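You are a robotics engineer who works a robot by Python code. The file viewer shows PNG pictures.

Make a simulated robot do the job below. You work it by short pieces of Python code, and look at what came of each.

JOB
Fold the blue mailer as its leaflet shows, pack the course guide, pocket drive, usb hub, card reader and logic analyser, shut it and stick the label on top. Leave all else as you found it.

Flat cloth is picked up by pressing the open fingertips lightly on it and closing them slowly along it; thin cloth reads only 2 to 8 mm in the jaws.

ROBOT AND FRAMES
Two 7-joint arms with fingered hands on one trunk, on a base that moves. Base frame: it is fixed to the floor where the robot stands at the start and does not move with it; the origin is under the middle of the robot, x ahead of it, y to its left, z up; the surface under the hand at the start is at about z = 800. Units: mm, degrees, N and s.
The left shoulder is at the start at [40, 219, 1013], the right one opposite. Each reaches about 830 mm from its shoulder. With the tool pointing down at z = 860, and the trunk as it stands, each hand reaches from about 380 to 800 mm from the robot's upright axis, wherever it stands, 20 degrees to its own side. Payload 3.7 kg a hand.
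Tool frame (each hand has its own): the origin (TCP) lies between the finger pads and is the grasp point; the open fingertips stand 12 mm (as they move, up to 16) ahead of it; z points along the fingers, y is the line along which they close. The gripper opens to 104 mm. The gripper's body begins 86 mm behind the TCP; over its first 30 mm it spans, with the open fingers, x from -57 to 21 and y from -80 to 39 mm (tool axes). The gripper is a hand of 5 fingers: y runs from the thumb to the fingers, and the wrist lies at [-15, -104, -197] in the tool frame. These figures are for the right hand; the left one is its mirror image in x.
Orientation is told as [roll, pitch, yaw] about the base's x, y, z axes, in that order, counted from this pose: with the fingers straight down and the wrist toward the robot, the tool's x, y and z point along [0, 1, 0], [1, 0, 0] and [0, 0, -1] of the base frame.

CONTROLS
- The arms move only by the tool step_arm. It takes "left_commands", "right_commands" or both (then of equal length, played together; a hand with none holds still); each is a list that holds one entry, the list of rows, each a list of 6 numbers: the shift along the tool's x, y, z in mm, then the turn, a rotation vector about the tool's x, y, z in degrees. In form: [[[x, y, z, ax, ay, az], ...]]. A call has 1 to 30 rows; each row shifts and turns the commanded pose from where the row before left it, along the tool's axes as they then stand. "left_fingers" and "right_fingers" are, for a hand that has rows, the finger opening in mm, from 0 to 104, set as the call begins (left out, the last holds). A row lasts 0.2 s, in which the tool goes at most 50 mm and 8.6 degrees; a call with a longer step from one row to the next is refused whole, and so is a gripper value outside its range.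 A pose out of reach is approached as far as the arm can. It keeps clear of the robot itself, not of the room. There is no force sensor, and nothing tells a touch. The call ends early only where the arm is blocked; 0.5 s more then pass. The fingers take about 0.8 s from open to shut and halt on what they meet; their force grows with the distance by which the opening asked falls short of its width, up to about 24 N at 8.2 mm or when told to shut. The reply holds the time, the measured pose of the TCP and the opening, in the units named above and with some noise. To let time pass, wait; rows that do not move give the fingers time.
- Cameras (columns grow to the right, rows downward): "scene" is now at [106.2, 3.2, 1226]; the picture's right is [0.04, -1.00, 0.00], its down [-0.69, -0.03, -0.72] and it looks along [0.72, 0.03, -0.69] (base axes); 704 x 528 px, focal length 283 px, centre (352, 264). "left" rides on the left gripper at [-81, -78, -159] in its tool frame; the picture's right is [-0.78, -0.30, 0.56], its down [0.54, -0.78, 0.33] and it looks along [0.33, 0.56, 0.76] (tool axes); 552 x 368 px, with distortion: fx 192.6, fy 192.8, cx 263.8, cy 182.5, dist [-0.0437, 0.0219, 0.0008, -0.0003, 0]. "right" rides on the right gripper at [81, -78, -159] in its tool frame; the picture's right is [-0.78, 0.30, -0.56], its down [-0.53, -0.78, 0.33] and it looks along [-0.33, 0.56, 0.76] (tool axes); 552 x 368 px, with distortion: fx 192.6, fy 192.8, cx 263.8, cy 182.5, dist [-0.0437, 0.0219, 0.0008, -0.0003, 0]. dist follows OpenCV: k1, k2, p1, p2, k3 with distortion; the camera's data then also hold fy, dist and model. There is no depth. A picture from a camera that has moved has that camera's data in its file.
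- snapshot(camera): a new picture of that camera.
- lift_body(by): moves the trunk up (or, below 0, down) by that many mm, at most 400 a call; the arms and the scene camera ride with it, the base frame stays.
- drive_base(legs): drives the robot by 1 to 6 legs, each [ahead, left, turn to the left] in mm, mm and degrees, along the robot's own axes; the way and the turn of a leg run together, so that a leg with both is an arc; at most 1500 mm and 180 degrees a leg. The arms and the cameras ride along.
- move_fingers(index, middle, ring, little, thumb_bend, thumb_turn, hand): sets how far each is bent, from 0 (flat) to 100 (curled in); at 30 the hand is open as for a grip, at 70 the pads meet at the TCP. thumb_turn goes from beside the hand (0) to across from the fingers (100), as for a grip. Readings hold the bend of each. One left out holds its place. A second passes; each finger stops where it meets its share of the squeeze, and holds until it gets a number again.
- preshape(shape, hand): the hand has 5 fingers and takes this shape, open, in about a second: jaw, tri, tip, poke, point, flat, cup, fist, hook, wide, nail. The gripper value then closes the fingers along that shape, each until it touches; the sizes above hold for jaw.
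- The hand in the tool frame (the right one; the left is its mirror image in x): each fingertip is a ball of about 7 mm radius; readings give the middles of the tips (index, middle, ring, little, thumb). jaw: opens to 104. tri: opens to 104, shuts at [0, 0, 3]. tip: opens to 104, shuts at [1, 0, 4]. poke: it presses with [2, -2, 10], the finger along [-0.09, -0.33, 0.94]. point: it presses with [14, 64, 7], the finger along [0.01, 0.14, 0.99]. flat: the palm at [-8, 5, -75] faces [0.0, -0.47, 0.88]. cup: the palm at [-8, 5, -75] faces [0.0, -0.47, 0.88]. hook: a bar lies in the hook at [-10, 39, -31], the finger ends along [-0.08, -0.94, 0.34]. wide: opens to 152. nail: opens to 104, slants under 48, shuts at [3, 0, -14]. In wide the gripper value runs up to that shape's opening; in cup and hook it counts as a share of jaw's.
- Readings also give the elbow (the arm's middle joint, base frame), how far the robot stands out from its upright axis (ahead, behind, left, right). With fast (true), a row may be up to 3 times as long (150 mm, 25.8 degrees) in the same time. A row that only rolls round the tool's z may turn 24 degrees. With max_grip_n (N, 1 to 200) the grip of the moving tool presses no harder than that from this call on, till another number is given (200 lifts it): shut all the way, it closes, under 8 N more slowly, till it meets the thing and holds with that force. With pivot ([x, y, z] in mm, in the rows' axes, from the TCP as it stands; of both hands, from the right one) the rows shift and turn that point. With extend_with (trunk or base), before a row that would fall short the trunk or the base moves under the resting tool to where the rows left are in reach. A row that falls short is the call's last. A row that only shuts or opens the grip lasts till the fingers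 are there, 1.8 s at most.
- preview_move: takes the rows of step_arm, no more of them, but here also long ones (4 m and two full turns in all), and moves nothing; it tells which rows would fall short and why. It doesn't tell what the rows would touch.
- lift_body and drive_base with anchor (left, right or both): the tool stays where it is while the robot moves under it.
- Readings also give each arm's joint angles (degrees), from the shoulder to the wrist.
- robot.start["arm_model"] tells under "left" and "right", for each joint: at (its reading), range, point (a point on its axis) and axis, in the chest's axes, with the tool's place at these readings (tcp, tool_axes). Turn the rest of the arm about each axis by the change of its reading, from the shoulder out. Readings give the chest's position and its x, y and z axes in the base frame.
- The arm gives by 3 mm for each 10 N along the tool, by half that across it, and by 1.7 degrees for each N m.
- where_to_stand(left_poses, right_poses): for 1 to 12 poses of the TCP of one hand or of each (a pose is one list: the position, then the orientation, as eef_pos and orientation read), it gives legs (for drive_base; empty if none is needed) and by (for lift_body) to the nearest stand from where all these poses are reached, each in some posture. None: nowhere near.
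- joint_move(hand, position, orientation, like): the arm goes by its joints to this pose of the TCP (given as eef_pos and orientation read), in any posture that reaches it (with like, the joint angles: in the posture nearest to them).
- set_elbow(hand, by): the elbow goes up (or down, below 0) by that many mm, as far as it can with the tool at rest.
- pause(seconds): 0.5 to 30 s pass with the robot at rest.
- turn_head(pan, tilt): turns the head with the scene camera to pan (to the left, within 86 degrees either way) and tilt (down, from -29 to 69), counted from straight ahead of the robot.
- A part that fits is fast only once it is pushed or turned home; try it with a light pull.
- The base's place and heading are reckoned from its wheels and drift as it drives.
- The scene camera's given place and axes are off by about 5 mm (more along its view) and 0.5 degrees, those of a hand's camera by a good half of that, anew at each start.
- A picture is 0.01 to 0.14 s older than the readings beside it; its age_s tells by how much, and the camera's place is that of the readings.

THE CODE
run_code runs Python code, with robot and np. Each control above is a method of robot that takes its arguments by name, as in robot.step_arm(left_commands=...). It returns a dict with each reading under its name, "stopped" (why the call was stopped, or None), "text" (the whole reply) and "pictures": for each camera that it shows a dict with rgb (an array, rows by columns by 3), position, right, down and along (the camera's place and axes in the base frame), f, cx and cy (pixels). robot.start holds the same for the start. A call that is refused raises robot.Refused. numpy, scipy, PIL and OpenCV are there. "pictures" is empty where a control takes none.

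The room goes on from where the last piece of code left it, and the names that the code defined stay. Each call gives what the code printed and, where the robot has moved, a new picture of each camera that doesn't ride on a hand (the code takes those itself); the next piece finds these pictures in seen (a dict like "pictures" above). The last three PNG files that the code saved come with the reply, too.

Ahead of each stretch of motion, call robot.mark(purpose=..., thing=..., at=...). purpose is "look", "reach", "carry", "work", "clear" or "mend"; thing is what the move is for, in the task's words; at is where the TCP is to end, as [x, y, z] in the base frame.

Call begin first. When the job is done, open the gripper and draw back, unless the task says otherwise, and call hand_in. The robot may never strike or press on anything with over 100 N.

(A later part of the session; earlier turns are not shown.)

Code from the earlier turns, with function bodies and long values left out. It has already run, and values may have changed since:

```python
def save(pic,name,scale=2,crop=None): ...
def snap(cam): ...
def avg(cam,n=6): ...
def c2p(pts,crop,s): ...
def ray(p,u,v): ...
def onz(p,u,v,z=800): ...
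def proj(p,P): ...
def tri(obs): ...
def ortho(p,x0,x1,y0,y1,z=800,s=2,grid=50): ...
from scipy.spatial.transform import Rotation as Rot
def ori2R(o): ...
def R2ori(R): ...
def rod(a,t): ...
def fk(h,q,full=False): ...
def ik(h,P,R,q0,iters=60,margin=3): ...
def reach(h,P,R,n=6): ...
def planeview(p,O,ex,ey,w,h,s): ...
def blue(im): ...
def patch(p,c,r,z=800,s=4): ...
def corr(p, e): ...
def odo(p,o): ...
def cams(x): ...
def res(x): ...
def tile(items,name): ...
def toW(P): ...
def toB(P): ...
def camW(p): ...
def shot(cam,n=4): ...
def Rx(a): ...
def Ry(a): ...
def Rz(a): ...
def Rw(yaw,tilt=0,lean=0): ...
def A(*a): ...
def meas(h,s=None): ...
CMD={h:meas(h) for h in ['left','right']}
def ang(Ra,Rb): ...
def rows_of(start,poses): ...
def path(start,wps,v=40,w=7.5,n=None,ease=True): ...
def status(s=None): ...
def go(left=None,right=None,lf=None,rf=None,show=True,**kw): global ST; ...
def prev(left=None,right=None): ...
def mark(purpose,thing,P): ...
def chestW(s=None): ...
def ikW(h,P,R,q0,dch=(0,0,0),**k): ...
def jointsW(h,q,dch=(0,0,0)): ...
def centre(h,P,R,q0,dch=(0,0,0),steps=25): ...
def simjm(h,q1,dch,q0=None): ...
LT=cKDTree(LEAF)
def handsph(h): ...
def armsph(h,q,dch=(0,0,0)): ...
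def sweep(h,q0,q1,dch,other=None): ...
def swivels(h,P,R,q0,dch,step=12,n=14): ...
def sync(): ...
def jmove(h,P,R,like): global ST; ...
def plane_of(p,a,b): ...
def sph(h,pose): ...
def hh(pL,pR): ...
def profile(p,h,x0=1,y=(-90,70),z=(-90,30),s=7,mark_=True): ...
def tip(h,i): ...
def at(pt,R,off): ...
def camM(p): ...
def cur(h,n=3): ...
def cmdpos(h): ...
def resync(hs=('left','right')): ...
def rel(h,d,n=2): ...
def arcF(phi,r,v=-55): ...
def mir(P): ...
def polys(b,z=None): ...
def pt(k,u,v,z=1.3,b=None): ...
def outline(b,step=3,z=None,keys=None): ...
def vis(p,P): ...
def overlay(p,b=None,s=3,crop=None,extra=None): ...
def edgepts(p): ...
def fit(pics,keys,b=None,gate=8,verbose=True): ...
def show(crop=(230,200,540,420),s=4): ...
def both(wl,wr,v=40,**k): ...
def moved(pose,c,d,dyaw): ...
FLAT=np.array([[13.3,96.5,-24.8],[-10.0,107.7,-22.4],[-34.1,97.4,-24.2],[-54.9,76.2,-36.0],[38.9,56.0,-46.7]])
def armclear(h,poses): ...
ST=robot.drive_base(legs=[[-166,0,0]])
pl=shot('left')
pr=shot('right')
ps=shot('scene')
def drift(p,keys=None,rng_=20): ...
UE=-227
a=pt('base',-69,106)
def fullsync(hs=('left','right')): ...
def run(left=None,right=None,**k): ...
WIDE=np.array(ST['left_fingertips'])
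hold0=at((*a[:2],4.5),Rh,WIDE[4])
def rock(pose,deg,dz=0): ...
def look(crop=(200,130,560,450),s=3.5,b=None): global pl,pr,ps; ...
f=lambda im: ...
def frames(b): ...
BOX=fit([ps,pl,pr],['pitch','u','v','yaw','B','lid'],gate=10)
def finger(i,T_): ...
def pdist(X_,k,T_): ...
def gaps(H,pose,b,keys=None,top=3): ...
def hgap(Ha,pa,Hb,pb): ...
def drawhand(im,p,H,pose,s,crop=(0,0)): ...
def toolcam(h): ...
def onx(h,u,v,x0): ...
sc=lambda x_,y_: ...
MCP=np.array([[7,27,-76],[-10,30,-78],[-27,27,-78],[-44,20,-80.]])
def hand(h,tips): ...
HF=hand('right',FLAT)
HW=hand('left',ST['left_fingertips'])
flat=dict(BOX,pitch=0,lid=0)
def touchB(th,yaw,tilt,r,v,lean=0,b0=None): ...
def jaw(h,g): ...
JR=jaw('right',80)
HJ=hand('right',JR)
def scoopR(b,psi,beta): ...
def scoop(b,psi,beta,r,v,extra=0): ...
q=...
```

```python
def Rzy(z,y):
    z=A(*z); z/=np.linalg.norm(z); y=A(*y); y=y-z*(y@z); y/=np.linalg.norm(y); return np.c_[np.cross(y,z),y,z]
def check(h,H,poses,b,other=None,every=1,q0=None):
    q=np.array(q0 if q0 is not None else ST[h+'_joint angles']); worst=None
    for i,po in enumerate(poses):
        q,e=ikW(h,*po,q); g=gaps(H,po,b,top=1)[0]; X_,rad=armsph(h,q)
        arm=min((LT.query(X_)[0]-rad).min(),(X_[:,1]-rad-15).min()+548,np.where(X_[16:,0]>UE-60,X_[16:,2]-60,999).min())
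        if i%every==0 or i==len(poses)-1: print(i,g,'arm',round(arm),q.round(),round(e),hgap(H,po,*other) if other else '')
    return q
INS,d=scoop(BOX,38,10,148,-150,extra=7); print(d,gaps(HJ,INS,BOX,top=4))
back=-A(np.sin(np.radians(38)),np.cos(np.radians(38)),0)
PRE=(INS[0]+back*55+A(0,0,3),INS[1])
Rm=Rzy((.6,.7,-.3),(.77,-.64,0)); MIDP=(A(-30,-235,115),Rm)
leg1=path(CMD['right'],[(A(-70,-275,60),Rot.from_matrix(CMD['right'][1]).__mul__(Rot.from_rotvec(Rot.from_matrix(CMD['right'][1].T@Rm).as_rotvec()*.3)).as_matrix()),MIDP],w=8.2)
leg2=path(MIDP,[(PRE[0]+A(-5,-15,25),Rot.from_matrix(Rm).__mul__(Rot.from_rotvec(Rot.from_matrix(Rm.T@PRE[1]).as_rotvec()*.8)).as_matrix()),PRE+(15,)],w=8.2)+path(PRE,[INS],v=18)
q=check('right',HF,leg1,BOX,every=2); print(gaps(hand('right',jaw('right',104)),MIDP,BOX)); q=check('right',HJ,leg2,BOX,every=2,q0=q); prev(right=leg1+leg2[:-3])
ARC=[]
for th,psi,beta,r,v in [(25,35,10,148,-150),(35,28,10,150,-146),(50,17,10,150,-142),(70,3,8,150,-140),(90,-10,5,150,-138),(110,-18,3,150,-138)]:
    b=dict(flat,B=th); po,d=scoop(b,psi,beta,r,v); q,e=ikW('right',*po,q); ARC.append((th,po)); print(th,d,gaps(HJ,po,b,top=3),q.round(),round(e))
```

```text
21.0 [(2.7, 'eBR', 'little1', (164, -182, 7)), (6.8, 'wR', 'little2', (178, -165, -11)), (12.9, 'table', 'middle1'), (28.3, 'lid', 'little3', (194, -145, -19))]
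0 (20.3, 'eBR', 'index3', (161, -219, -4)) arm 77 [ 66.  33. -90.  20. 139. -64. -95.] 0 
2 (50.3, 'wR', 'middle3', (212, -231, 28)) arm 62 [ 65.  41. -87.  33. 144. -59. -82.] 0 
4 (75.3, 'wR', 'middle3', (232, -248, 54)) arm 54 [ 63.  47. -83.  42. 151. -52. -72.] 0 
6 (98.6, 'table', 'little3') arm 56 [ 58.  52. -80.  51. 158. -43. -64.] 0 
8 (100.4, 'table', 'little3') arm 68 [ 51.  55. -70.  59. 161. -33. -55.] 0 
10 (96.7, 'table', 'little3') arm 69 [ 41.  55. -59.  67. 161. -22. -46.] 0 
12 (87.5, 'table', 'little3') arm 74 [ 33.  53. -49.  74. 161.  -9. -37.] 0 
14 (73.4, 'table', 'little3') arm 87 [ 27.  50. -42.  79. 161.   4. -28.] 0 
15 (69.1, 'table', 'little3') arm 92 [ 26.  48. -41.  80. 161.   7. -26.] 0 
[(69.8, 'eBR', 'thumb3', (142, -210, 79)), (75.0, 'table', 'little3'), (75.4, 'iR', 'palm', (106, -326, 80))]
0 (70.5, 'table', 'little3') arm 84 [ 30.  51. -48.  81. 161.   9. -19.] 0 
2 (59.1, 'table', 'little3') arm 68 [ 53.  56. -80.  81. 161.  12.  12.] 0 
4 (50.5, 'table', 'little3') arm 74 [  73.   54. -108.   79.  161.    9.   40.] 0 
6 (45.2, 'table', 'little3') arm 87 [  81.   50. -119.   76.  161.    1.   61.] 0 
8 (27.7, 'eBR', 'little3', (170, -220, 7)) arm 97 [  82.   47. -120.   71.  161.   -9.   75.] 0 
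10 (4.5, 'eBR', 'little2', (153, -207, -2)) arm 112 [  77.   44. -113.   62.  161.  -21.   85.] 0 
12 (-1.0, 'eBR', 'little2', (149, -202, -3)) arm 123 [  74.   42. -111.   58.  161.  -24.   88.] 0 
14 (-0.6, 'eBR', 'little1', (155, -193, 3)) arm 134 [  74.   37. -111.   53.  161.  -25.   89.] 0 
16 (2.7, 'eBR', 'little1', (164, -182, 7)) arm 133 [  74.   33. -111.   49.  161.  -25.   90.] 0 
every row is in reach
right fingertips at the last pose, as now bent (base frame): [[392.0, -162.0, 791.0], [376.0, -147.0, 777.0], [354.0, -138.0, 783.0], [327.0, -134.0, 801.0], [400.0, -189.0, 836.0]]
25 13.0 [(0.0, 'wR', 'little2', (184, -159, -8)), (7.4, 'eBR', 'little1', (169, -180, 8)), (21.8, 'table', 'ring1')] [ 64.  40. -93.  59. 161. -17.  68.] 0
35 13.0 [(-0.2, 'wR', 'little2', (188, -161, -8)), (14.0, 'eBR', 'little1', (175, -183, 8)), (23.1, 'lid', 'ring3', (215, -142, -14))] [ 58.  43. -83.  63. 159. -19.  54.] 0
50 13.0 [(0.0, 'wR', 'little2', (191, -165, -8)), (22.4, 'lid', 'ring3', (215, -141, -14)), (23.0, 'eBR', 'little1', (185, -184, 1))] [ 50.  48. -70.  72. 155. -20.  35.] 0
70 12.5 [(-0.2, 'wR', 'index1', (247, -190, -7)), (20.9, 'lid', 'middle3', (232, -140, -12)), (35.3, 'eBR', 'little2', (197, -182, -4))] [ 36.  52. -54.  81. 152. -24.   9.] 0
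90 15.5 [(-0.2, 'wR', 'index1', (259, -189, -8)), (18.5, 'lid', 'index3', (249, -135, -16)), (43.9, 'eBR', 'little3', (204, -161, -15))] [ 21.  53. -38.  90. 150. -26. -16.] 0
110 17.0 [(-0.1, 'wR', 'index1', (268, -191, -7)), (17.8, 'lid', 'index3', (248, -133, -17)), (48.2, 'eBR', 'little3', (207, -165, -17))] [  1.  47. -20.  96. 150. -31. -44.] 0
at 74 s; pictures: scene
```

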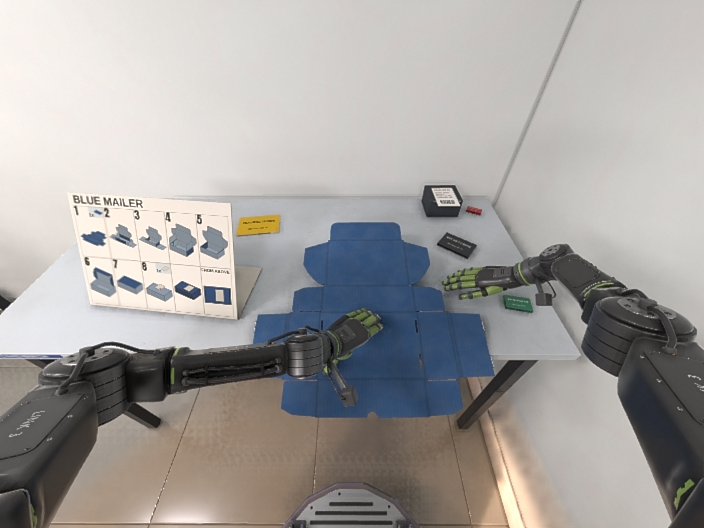

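```python
def mixR(Ra,Rb,t): return Ra@Rot.from_rotvec(Rot.from_matrix(Ra.T@Rb).as_rotvec()*t).as_matrix()
INS,d=scoop(BOX,36,10,159,-148,extra=8); print(d,gaps(HJ,INS,BOX,top=4))
PRE=(INS[0]+A(-12,-58,2),INS[1])
MIDP=(A(-25,-235,100),Rm)
leg1=path(CMD['right'],[(A(-68,-275,55),mixR(CMD['right'][1],Rm,.3)),MIDP],w=8.2)
leg2=path(MIDP,[(PRE[0]+A(-5,-12,18),mixR(Rm,PRE[1],.8)),PRE+(15,)],w=8.2)
q=check('right',HF,leg1,BOX,every=5); q=check('right',HJ,leg2+path(PRE,[INS],v=18),BOX,every=2,q0=q)
o=prev(right=leg1+leg2+[INS])
if o['text'].startswith('every'):
    mark('reach','back wall of the blue mailer',INS[0])
    run(right=leg1,show=False); ST=robot.preshape(shape='jaw',hand='right'); status()
    run(right=leg2,rf=80)
    look()
```

```text
26.0 [(7.8, 'wR', 'little2', (189, -164, -16)), (10.3, 'table', 'middle1'), (12.3, 'eBR', 'little1', (172, -187, 8)), (30.8, 'lid', 'little3', (205, -144, -24))]
0 (20.4, 'eBR', 'index3', (161, -219, -4)) arm 77 [ 66.  33. -90.  19. 139. -64. -95.] 0 
5 (83.7, 'wR', 'index3', (221, -246, 67)) arm 54 [ 60.  48. -81.  44. 154. -49. -68.] 0 
10 (84.3, 'table', 'little3') arm 77 [ 40.  53. -58.  64. 161. -23. -47.] 0 
15 (54.1, 'table', 'little3') arm 86 [ 25.  45. -39.  76. 161.   5. -29.] 0 
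0 (55.3, 'table', 'little3') arm 92 [ 30.  47. -46.  76. 161.   6. -21.] 0 
2 (43.4, 'table', 'little3') arm 83 [ 54.  52. -81.  73. 161.   8.  14.] 0 
4 (35.5, 'table', 'little3') arm 95 [  71.   48. -106.   67.  161.    1.   43.] 0 
6 (32.0, 'table', 'little3') arm 113 [  76.   44. -113.   60.  161.  -11.   62.] 0 
8 (27.2, 'table', 'ring2') arm 132 [  75.   40. -111.   50.  161.  -25.   76.] 0 
10 (12.3, 'table', 'middle1') arm 133 [  71.   34. -105.   38.  161.  -38.   83.] 0 
12 (11.5, 'table', 'middle1') arm 132 [  71.   32. -106.   39.  161.  -35.   85.] 0 
14 (9.8, 'wR', 'little2', (188, -172, -16)) arm 131 [  72.   30. -107.   39.  160.  -32.   87.] 0 
15 (7.8, 'wR', 'little2', (189, -164, -16)) arm 131 [  72.   29. -108.   39.  160.  -32.   88.] 0 
every row is in reach
right fingertips at the last pose, as now bent (base frame): [[422.0, -129.0, 786.0], [406.0, -115.0, 773.0], [384.0, -107.0, 778.0], [357.0, -104.0, 797.0], [432.0, -156.0, 832.0]]
left P [-211.6   56.5   -2.9] err [-1.7  1.1  1.9] rot err [0.4 0.8 0.2] gap 151.6 wide elbow [-400.  415.  246.] q [50.2, 29.1, -90.1, 101.1, 11.5, -45.4, 43.6]
    tips(tool) [[-6.1, 82.3, -13.4], [11.0, 82.6, -13.2], [27.6, 83.1, -16.6], [44.9, 77.4, -36.8], [-0.2, -84.0, -15.9]]
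    index [-167.1   -9.6   22.4] middle [-154.4    1.4   25.5] thumb [-269.2  119.7   -1.3]
right P [ -24.8 -236.2   98.4] err [ 0.2 -1.2 -1.6] rot err [-0.3 -0.3 -0.2] gap 99.8 jaw elbow [-508. -371.  230.] q [26.1, 45.5, -40.8, 75.7, 146.0, 5.0, -13.9]
    tips(tool) [[6.5, 60.5, 2.2], [-11.2, 60.5, 3.9], [-28.6, 65.3, -2.1], [-45.0, 61.5, -22.0], [9.4, -53.2, 3.9]]
    index [  23.7 -272.5  104.6] middle [  21.3 -275.6   87.3] thumb [ -60.8 -196.4  105.5]
t 78.3 stopped None chest [-659.4   61.2  428.7]
left P [-211.2   56.7   -2.8] err [-1.2  1.2  2. ] rot err [0.4 0.8 0.2] gap 151.6 wide elbow [-401.  418.  244.] q [50.3, 29.1, -90.0, 101.4, 11.5, -45.7, 43.7]
    tips(tool) [[-6.1, 82.3, -13.4], [11.0, 82.6, -13.2], [27.6, 83.1, -16.6], [44.9, 77.4, -36.8], [-0.2, -84.1, -15.0]]
    index [-166.7   -9.4   22.5] middle [-153.9    1.6   25.6] thumb [-268.6  119.9   -2.1]
right P [  36.  -191.8   78. ] err [ 2.7  0.4 -0.8] rot err [-0.1 -0.2 -0.1] gap 80.2 jaw elbow [-371. -318.  323.] q [67.6, 34.4, -96.3, 37.4, 151.2, -38.6, 86.1]
    tips(tool) [[5.7, 46.9, 4.1], [-11.1, 46.8, 4.4], [-27.8, 48.3, -0.6], [-43.5, 47.8, -14.2], [-0.2, -47.4, 2.5]]
    index [  47.  -198.6   32.4] middle [  33.7 -188.6   29.9] thumb [  33.4 -182.9  124.5]
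t 81.7 stopped None chest [-658.9   61.3  427.2]
at 82 s; pictures: scene, a.png, b.png, c.png
```

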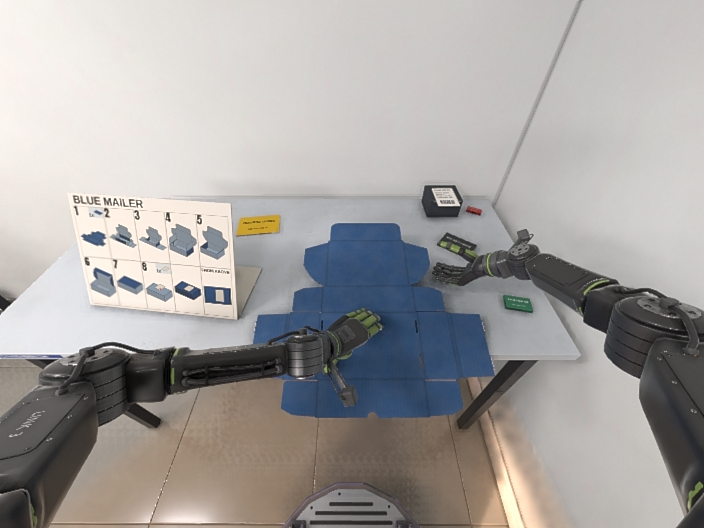

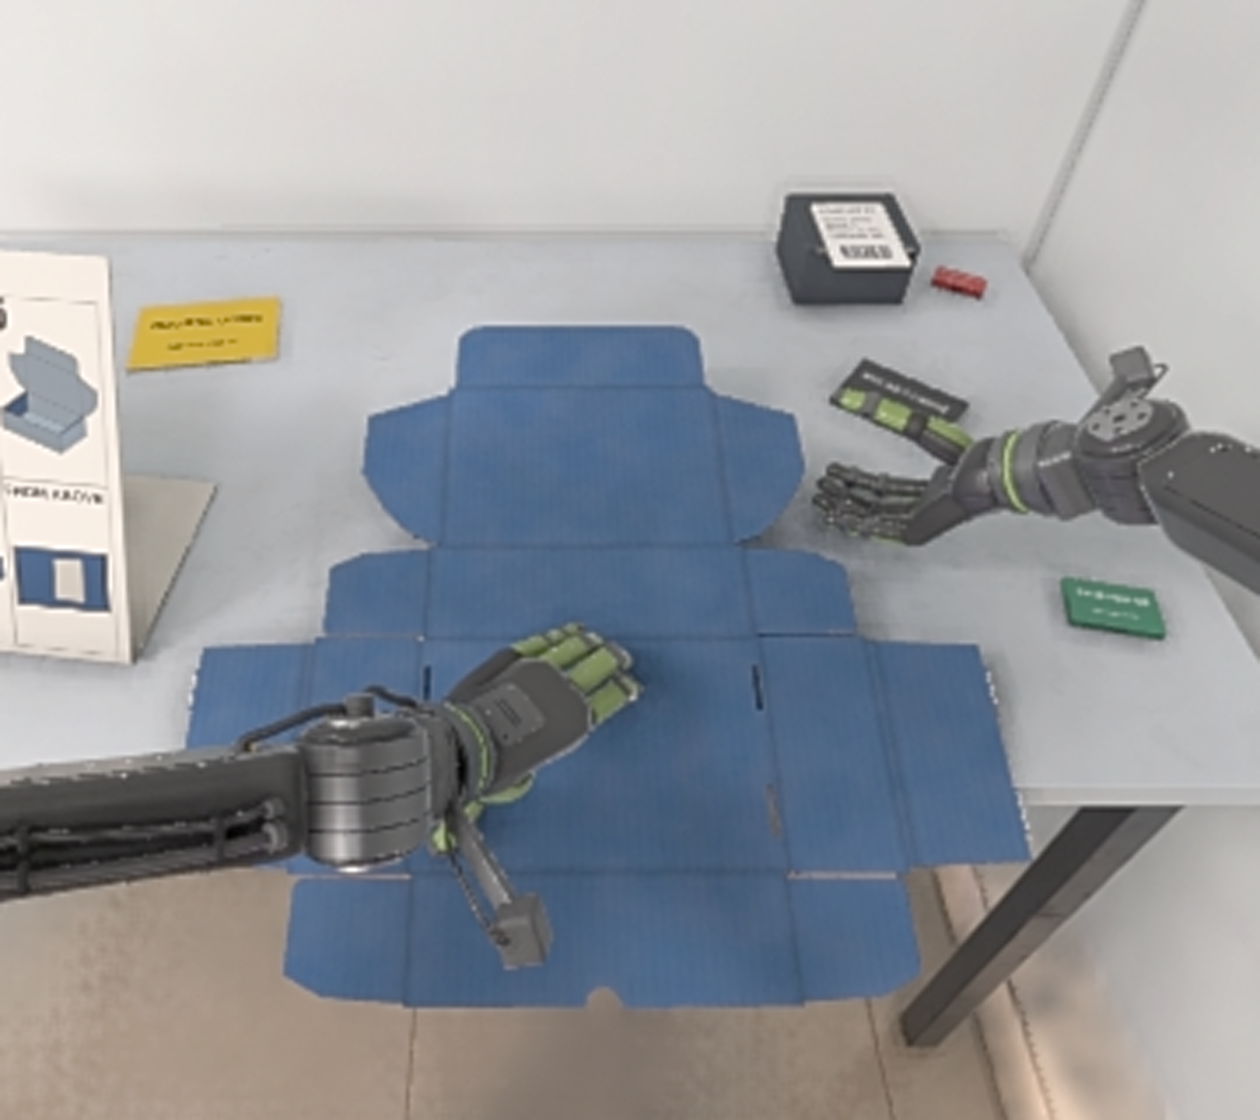

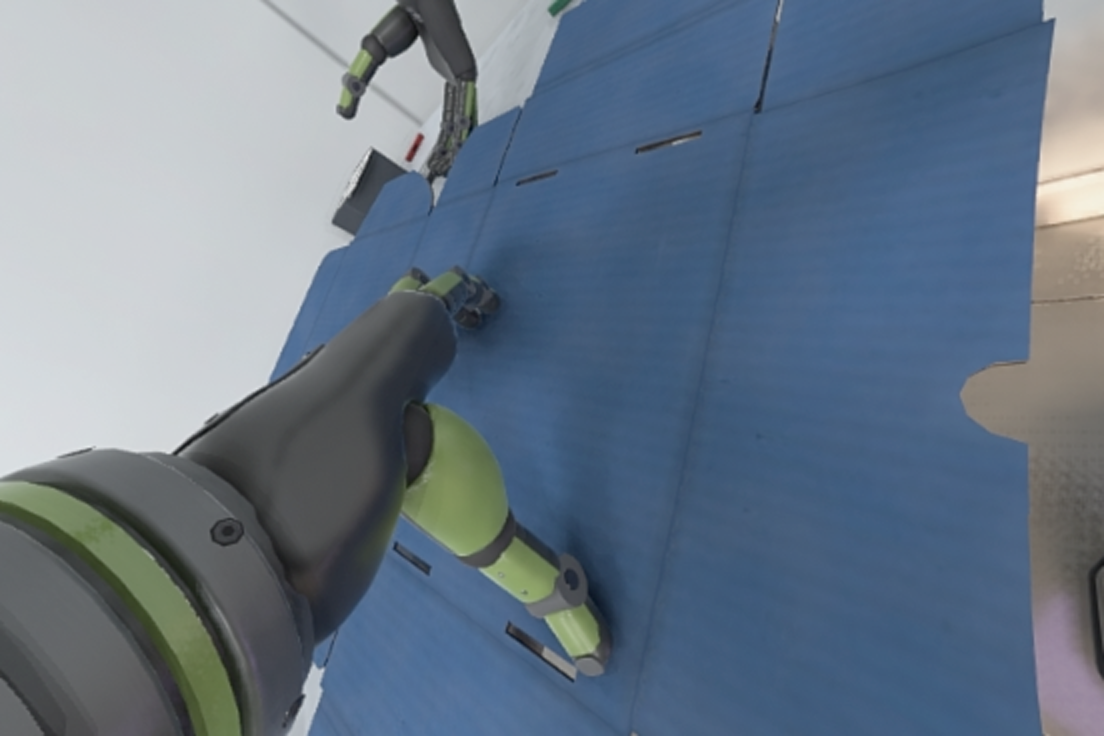

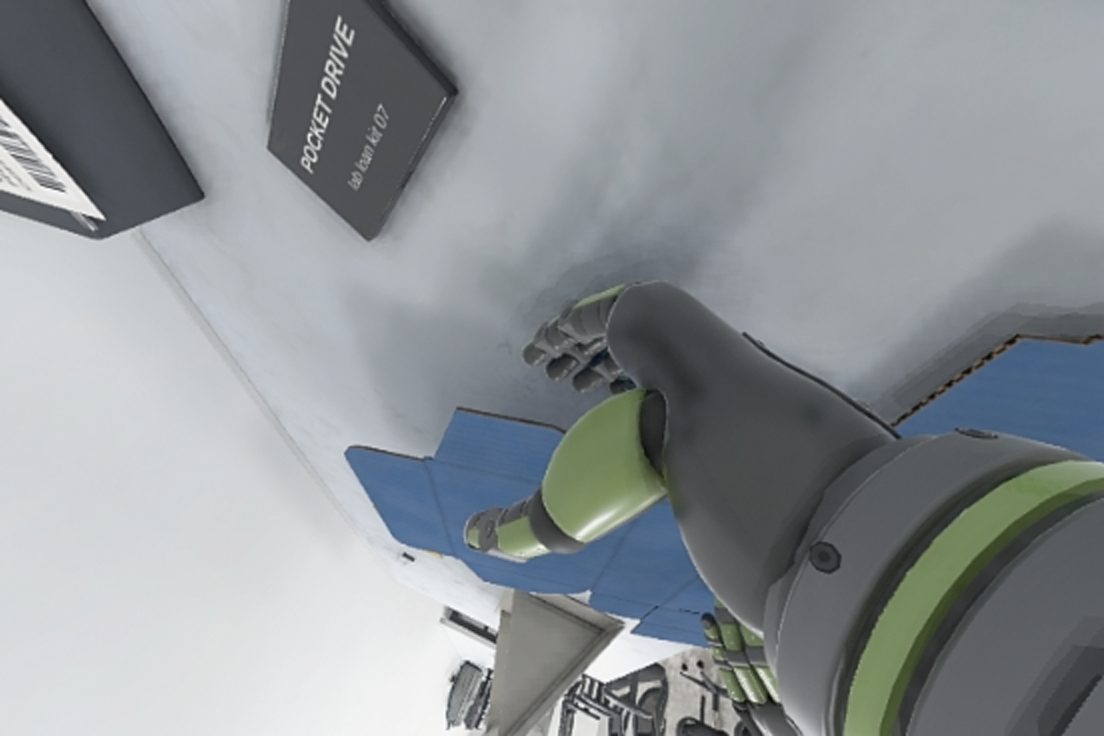

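```python
pr_drive=pr
run(right=path(CMD['right'],[INS],v=20),show=False)
hold1=at((*a[:2],3.5),Rw(-49,-1),WIDE[4]); print((hold1[0]+WIDE@hold1[1].T).round(1))
flat=dict(BOX,pitch=0,lid=0,B=0,u=-197.5)
def arcB(th):
    psi,beta,r,v=[np.interp(th,[25,35,50,70,90,110],x_) for x_ in ([33,28,17,3,-10,-18],[10,10,10,8,5,3],[159,159,158,155,152,150],[-148,-145,-142,-140,-138,-138])]
    return scoop(dict(flat,B=th),psi,beta,r,v)[0]
mark('work','back wall of the blue mailer',arcB(100)[0])
pL=[rock(hold1,d) for d in (13,9,5,2,0,0)]
pR=path(CMD['right'],[arcB(26)],n=5,ease=False)+[arcB(t) for t in (30,36,42,47,50)]
run(pL,pR)
look()
BOX=fit([ps,pl,pr],['B','lid','wR','u','v','yaw'],dict(flat,B=45),gate=14); show(crop=(200,130,540,450))
```

```text
[[-162.   -10.6   -0.4]
 [-149.8   -0.5   -0.6]
 [-136.    10.9    2.8]
 [-126.5   26.3   23.1]
 [-267.4  119.     3.5]]
left P [-207.8   53.6   -6. ] err [ 3.7 -2.1  6.4] rot err [-1.  -1.  -0.2] gap 151.6 wide elbow [-371.  407.  280.] q [59.2, 26.8, -94.1, 94.2, 39.2, -41.7, 34.9]
    tips(tool) [[-6.8, 83.3, -13.8], [10.6, 83.5, -14.2], [27.6, 83.1, -16.6], [44.9, 77.4, -36.8], [-0.2, -84.1, -15.0]]
    index [-158.6  -13.8    8.4] middle [-145.3   -2.5    8.8] thumb [-263.1  117.2    8.4]
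right P [ -29.4 -125.3  149.2] err [-1.6 -0.1  0.7] rot err [-0.3 -0.4 -0.1] gap 79.4 jaw elbow [-448. -373.  264.] q [44.3, 45.0, -58.6, 70.3, 137.5, -23.6, 46.8]
    tips(tool) [[5.7, 46.9, 4.1], [-11.1, 46.8, 4.4], [-26.1, 46.6, -0.1], [-41.9, 46.2, -13.7], [-0.2, -47.4, 2.5]]
    index [   9.5 -130.7  122.6] middle [  -0.8 -125.7  110.3] thumb [ -63.2 -115.2  180.9]
t 85.5 stopped None chest [-658.2   60.6  425.8]
{'B': 44.2, 'lid': 0.3, 'wR': 19.2, 'u': -202.3, 'v': 13.7, 'yaw': 0.1} n [533, 623, 265] median px [1.06, 0.78, 1.49]
at 86 s; pictures: scene, a.png, b.png, c.png
```

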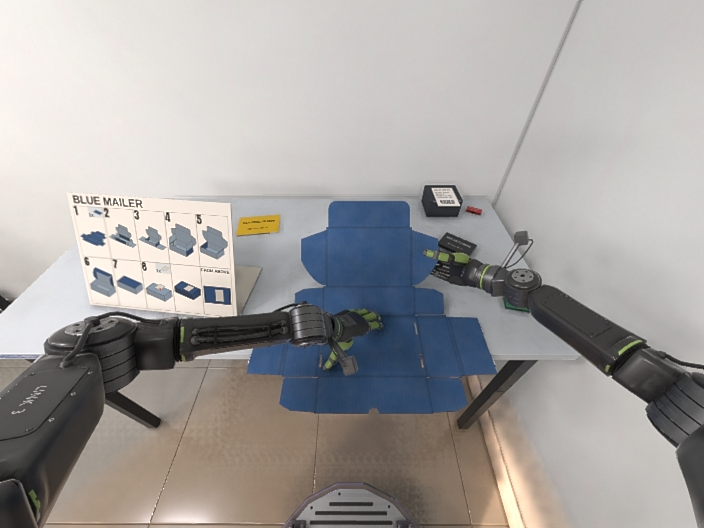

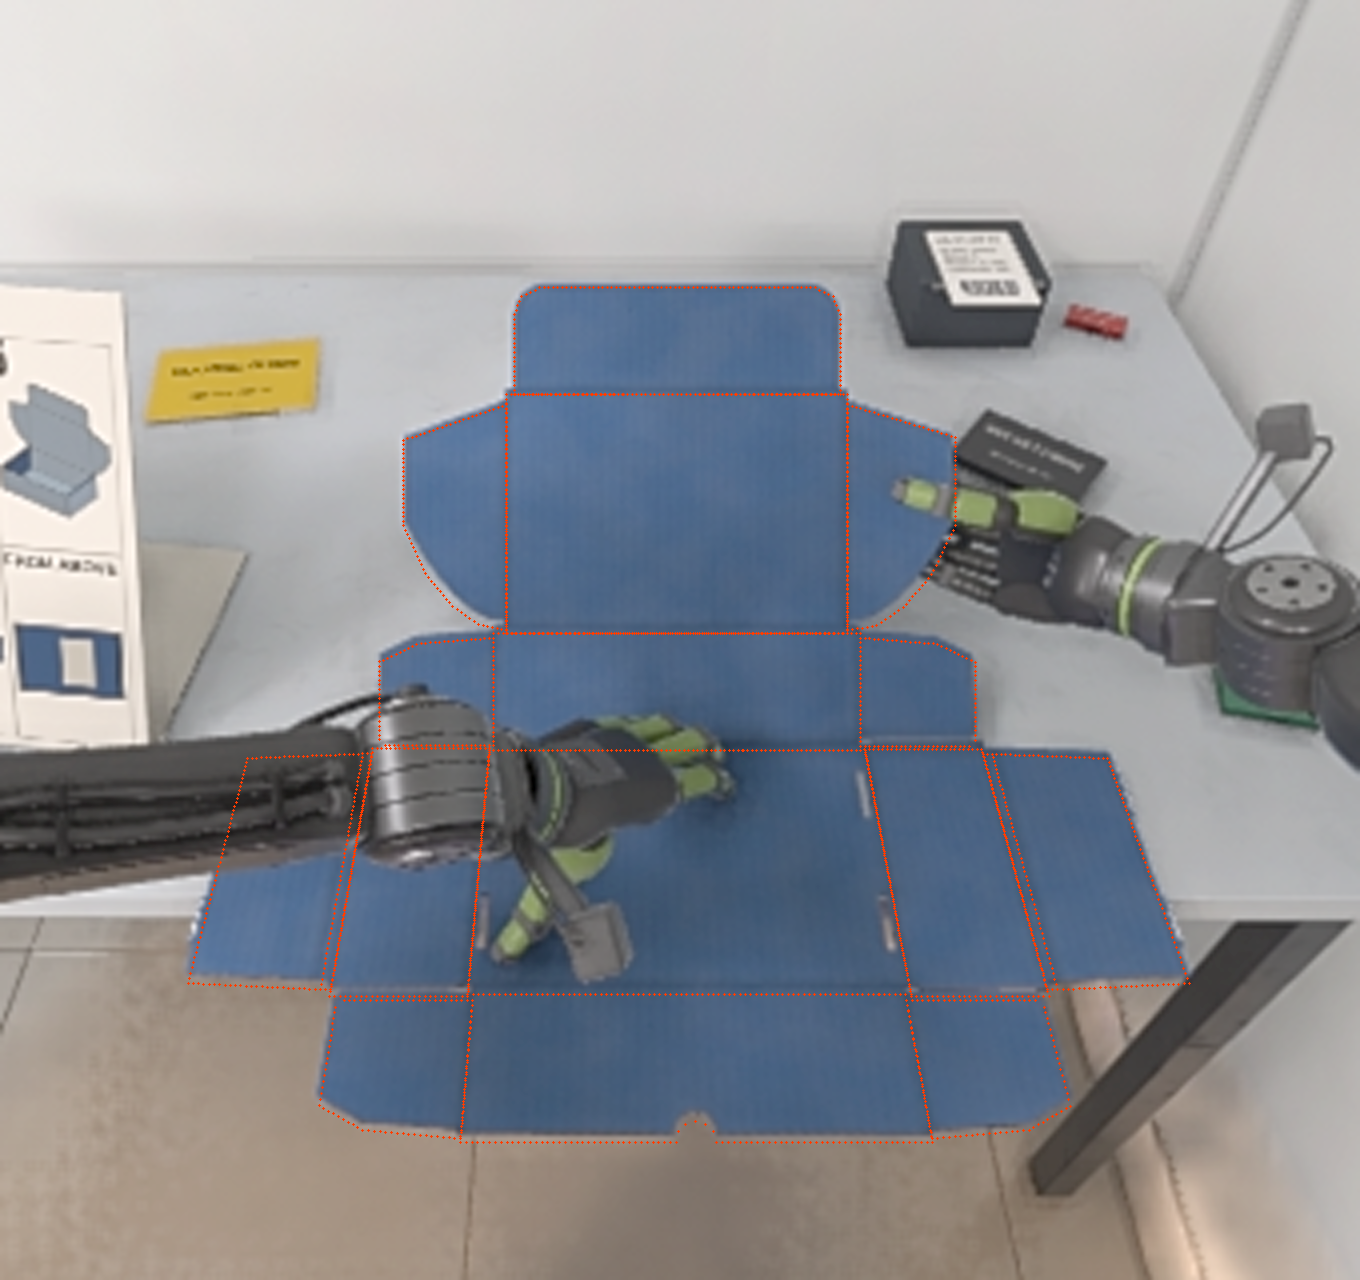

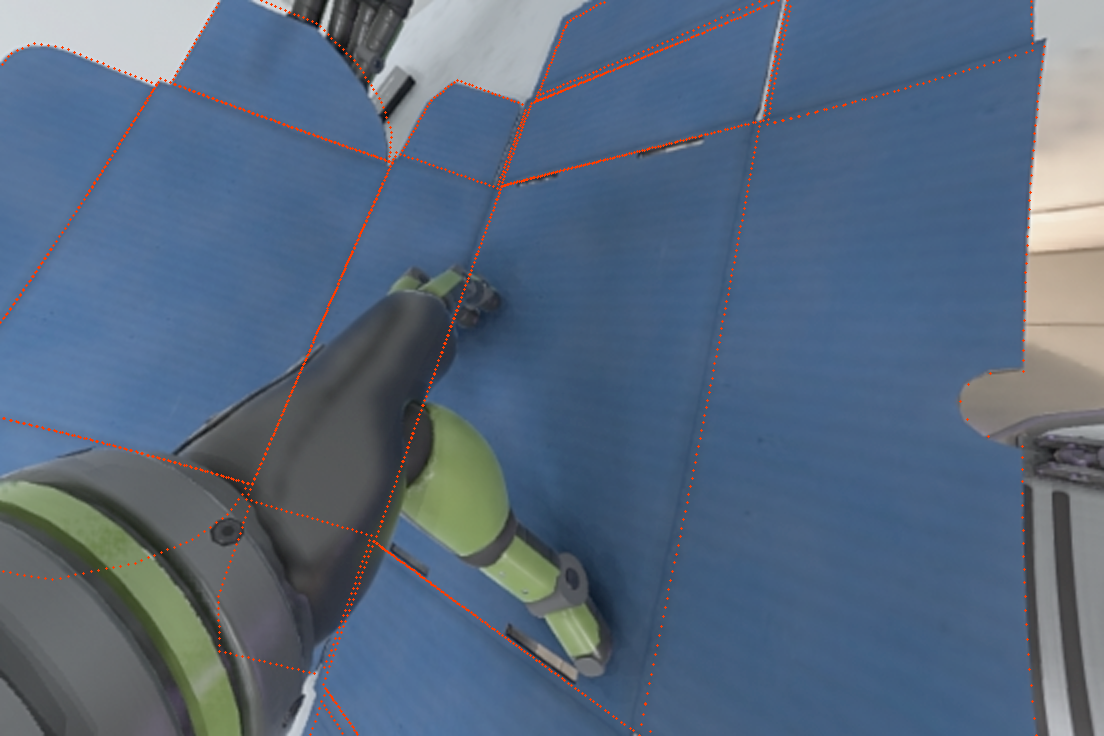

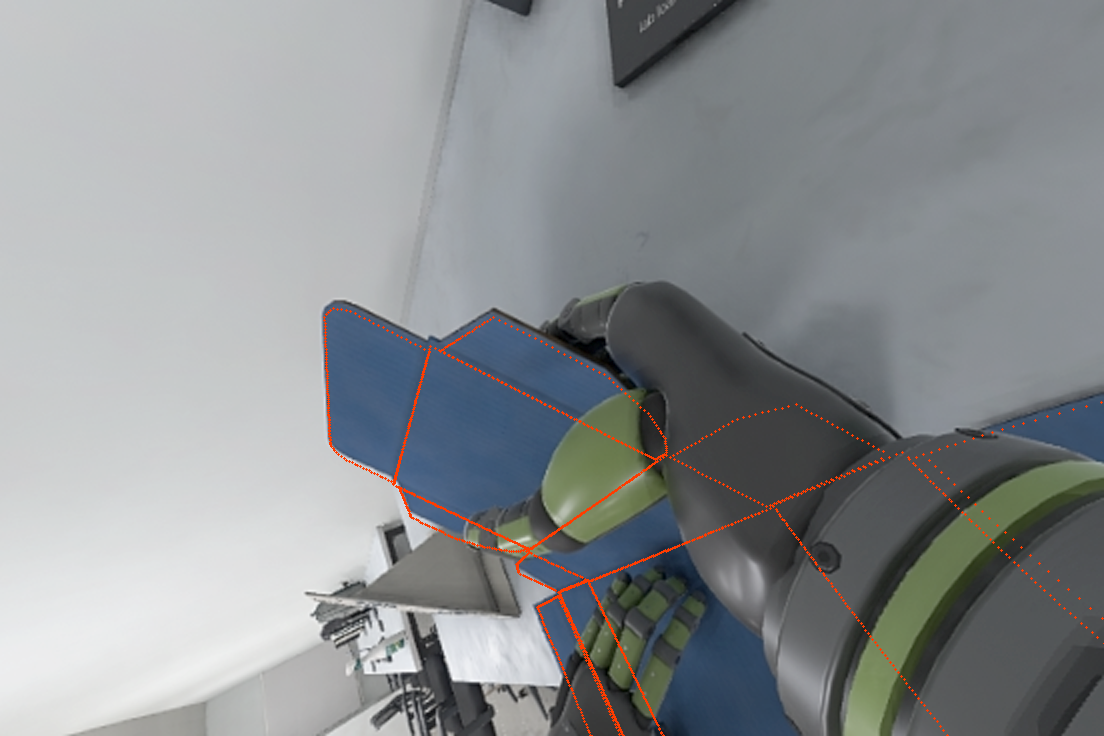

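```python
flat=dict(flat,u=-200,v=14,yaw=.3)
Pm=hold1[0]+hold1[1]@WIDE[1]
hold2=at(Pm+A(-25,4,-1),Rw(-45,-5),WIDE[1])
run(path(CMD['left'],[hold2],v=12),show=False)
def arcB(th):
    psi,beta,r,v=[np.interp(th,[25,35,50,70,90,110,125],x_) for x_ in ([33,28,17,3,-10,-18,-22],[10,10,10,6,0,-3,-5],[159,159,158,158,158,158,158],[-148,-145,-142,-136,-130,-128,-128])]
    return scoop(dict(flat,B=th-5,wR=18),psi,beta,r,v)[0]
pR=[arcB(t) for t in (55,62,70,78,86,93,100,106,111,114)]
print(np.array(rows_of(CMD['right'],pR)).round())
print(gaps(HW,hold2,dict(flat,B=112),['B','lid','wL','eBL','tuck'],3),hgap(HJ,pR[-1],HW,hold2))
pR=path(CMD['right'],[pR[i] for i in (1,3,5,7,9)],v=22)
run(right=pR)
look()
BOX=fit([ps,pl,pr],['B','lid','wR','u','v','yaw'],dict(flat,B=108,wR=18),gate=14); show(crop=(200,130,540,450))
```

```text
[[ -2. -19.  -4.   1.  -3.  -1.]
 [ -7. -20.  -3.   3.  -4.  -8.]
 [ -8. -22.  -2.   2.  -5.  -9.]
 [ -8. -23.  -1.   2.  -5.  -8.]
 [ -7. -22.   0.   2.  -5.  -8.]
 [ -6. -19.   1.   1.  -4.  -7.]
 [ -6. -20.   2.  -0.  -3.  -7.]
 [ -5. -17.   2.  -1.  -3.  -6.]
 [ -4. -14.   2.  -1.  -2.  -5.]
 [ -2.  -9.   1.  -1.  -1.  -3.]]
[(-6.8, 'table', 'middle3'), (12.7, 'B', 'little2', (131, 21, 24)), (16.7, 'lid', 'little1', (151, 31, 27))] (141, 'thumb3', 'palm')
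left P [-237.3   54.3    0.3] err [ 3.5 -1.5  7.9] rot err [-1.6 -1.6  0. ] gap 151.5 wide elbow [-374.  409.  271.] q [57.8, 26.7, -93.1, 99.9, 35.0, -50.9, 42.6]
    tips(tool) [[-6.8, 83.3, -13.8], [10.5, 82.3, -13.5], [27.6, 83.1, -16.6], [44.9, 77.4, -36.8], [-0.2, -84.1, -15.0]]
    index [-182.7   -9.8   10. ] middle [-171.2    3.1    9.8] thumb [-296.3  112.9   19.4]
right P [-211.7 -115.6  147.7] err [-0.6  1.3  0.3] rot err [-0.  -0.2  0. ] gap 78.9 jaw elbow [-596. -389.  210.] q [1.9, 47.8, -17.8, 97.9, 136.6, -34.6, -30.3]
    tips(tool) [[6.3, 45.7, 3.7], [-11.1, 46.8, 3.9], [-27.6, 47.6, 0.0], [-43.3, 47.6, -14.8], [-0.2, -47.4, 2.5]]
    index [-170.2 -107.1  166.2] middle [-163.7 -112.5  151. ] thumb [-256.6 -116.3  132.1]
t 89.9 stopped None chest [-660.5   62.8  426.3]
{'B': 103.4, 'lid': 2.1, 'wR': 9.5, 'u': -215.0, 'v': 17.2, 'yaw': -0.1} n [331, 323, 373] median px [0.64, 0.75, 1.32]
at 90 s; pictures: scene, a.png, b.png, c.png
```

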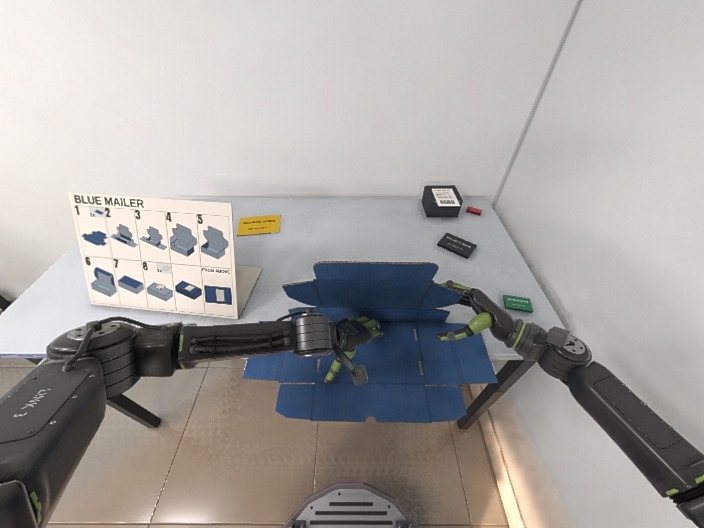

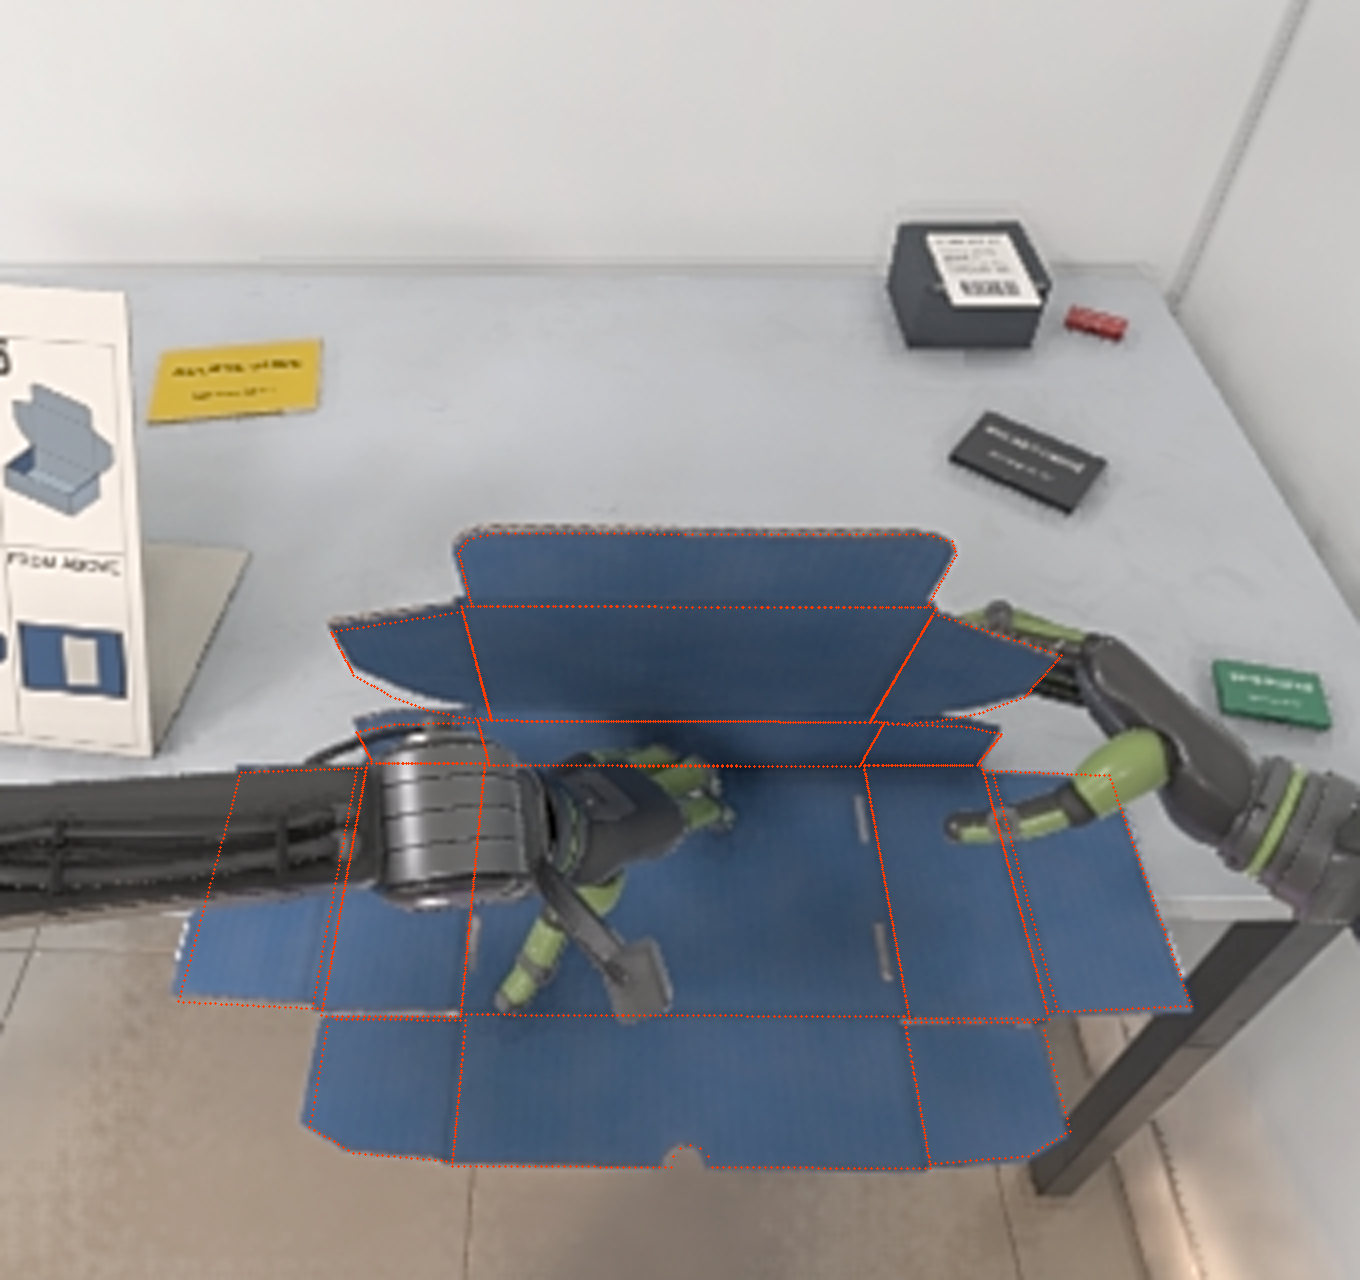

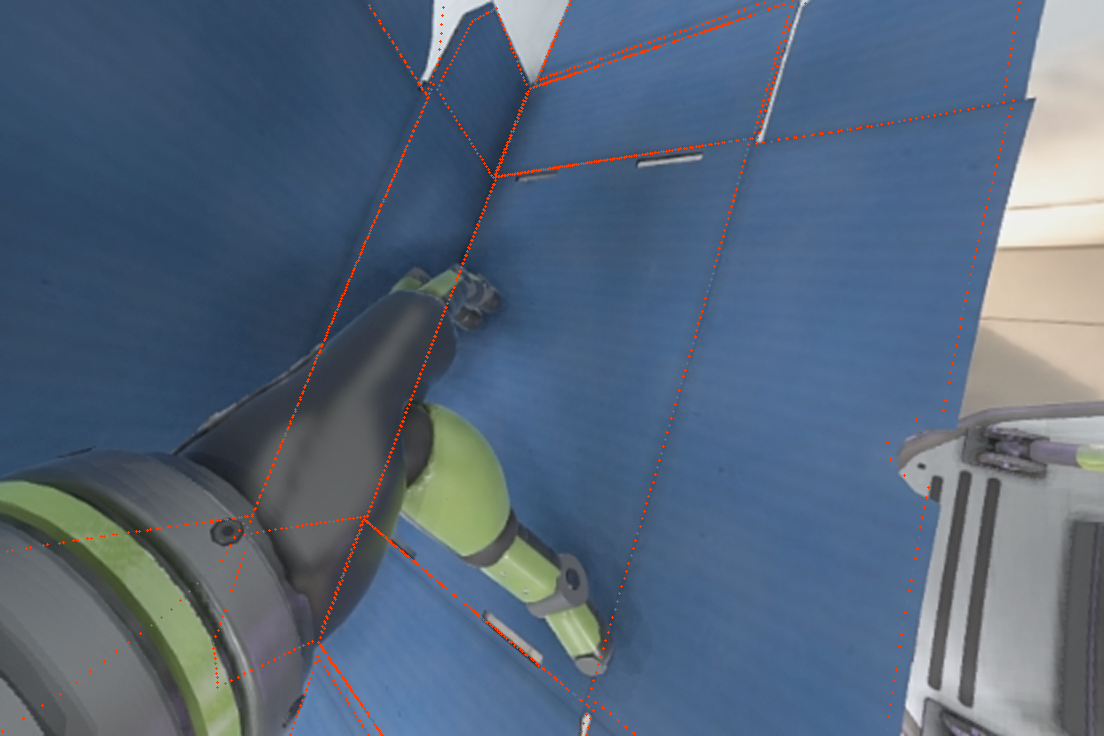

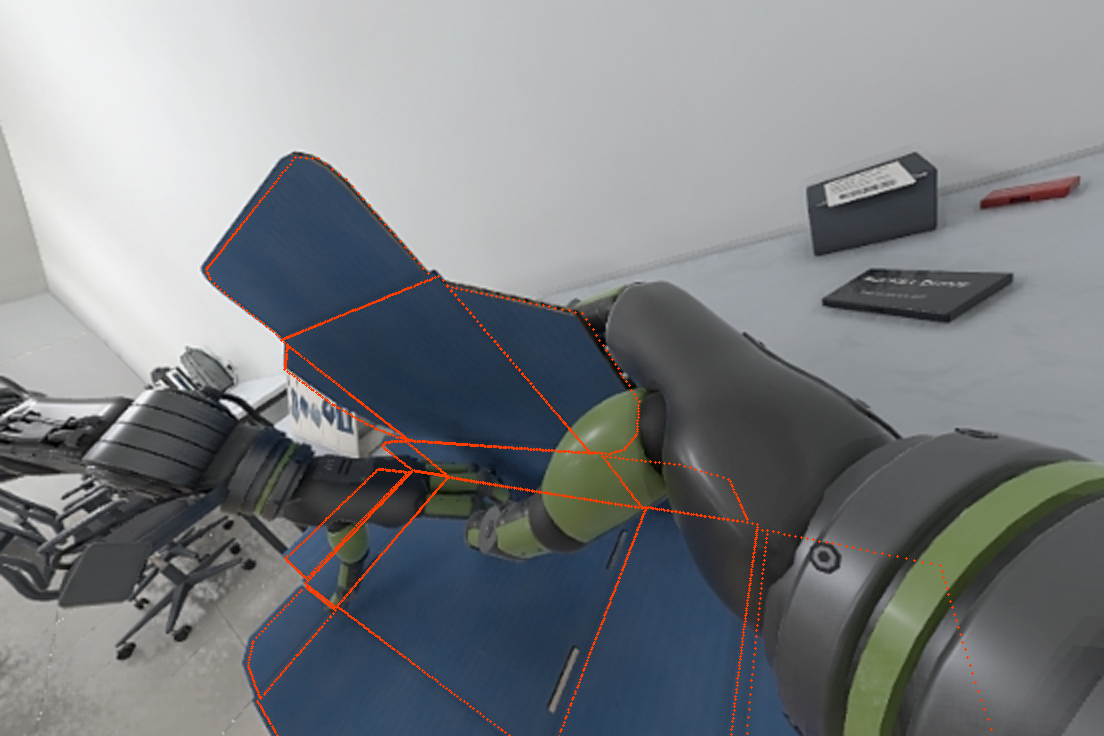

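```python
flat=dict(flat,u=-213,v=17,yaw=0)
c=pt('base',82,0,b=flat)
def swingB(pose,deg): 
    Rr_=Ry(-deg); return (Rr_@(pose[0]-c)+c,Rr_@pose[1])
B103=CMD['right']
run(right=path(CMD['right'],[(swingB(B103,-12)[0],B103[1]),(swingB(B103,-24)[0],mixR(B103[1],swingB(B103,-24)[1],.5))],v=22))
look()
BOX=fit([ps,pl,pr],['B','lid','wR','u','v','yaw'],dict(flat,B=88,wR=8),gate=14); show(crop=(200,130,540,450))
print(gaps(HJ,cur('right'),BOX))
```

```text
left P [-237.6   54.6    0.1] err [ 3.1 -1.1  7.7] rot err [-1.6 -1.8 -0.1] gap 151.5 wide elbow [-373.  407.  272.] q [57.7, 26.8, -93.1, 100.0, 34.9, -50.9, 42.7]
    tips(tool) [[-6.8, 83.3, -13.8], [11.0, 83.0, -13.5], [27.6, 83.1, -16.6], [44.9, 77.4, -36.8], [-0.2, -84.1, -15.0]]
    index [-183.2   -9.6   10.1] middle [-170.9    3.2    9.8] thumb [-296.7  113.4   18.9]
right P [-143.7 -118.   168.7] err [ 0.3 -1.1  1.5] rot err [ 0.1 -0.1  0.1] gap 77.8 jaw elbow [-522. -396.  246.] q [24.4, 51.1, -34.7, 88.2, 131.4, -34.8, -8.1]
    tips(tool) [[6.0, 46.7, 4.4], [-11.1, 46.8, 3.9], [-27.6, 47.6, 0.0], [-43.8, 49.1, -14.8], [-0.2, -47.4, 2.5]]
    index [ -98.1 -108.9  177.7] middle [ -96.  -114.9  161.8] thumb [-190.7 -118.8  162.8]
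t 92.0 stopped None chest [-660.3   62.9  426.1]
{'B': 80.8, 'lid': -0.4, 'wR': -5.3, 'u': -218.1, 'v': 18.1, 'yaw': -0.6} n [501, 610, 368] median px [1.35, 0.72, 1.4]
[(-10.6, 'wR', 'index1', (281, -180, 2)), (8.1, 'lid', 'index3', (263, -127, -9)), (51.6, 'tuck', 'index2', (270, -142, -14))]
at 92 s; pictures: scene, a.png, b.png, c.png
```

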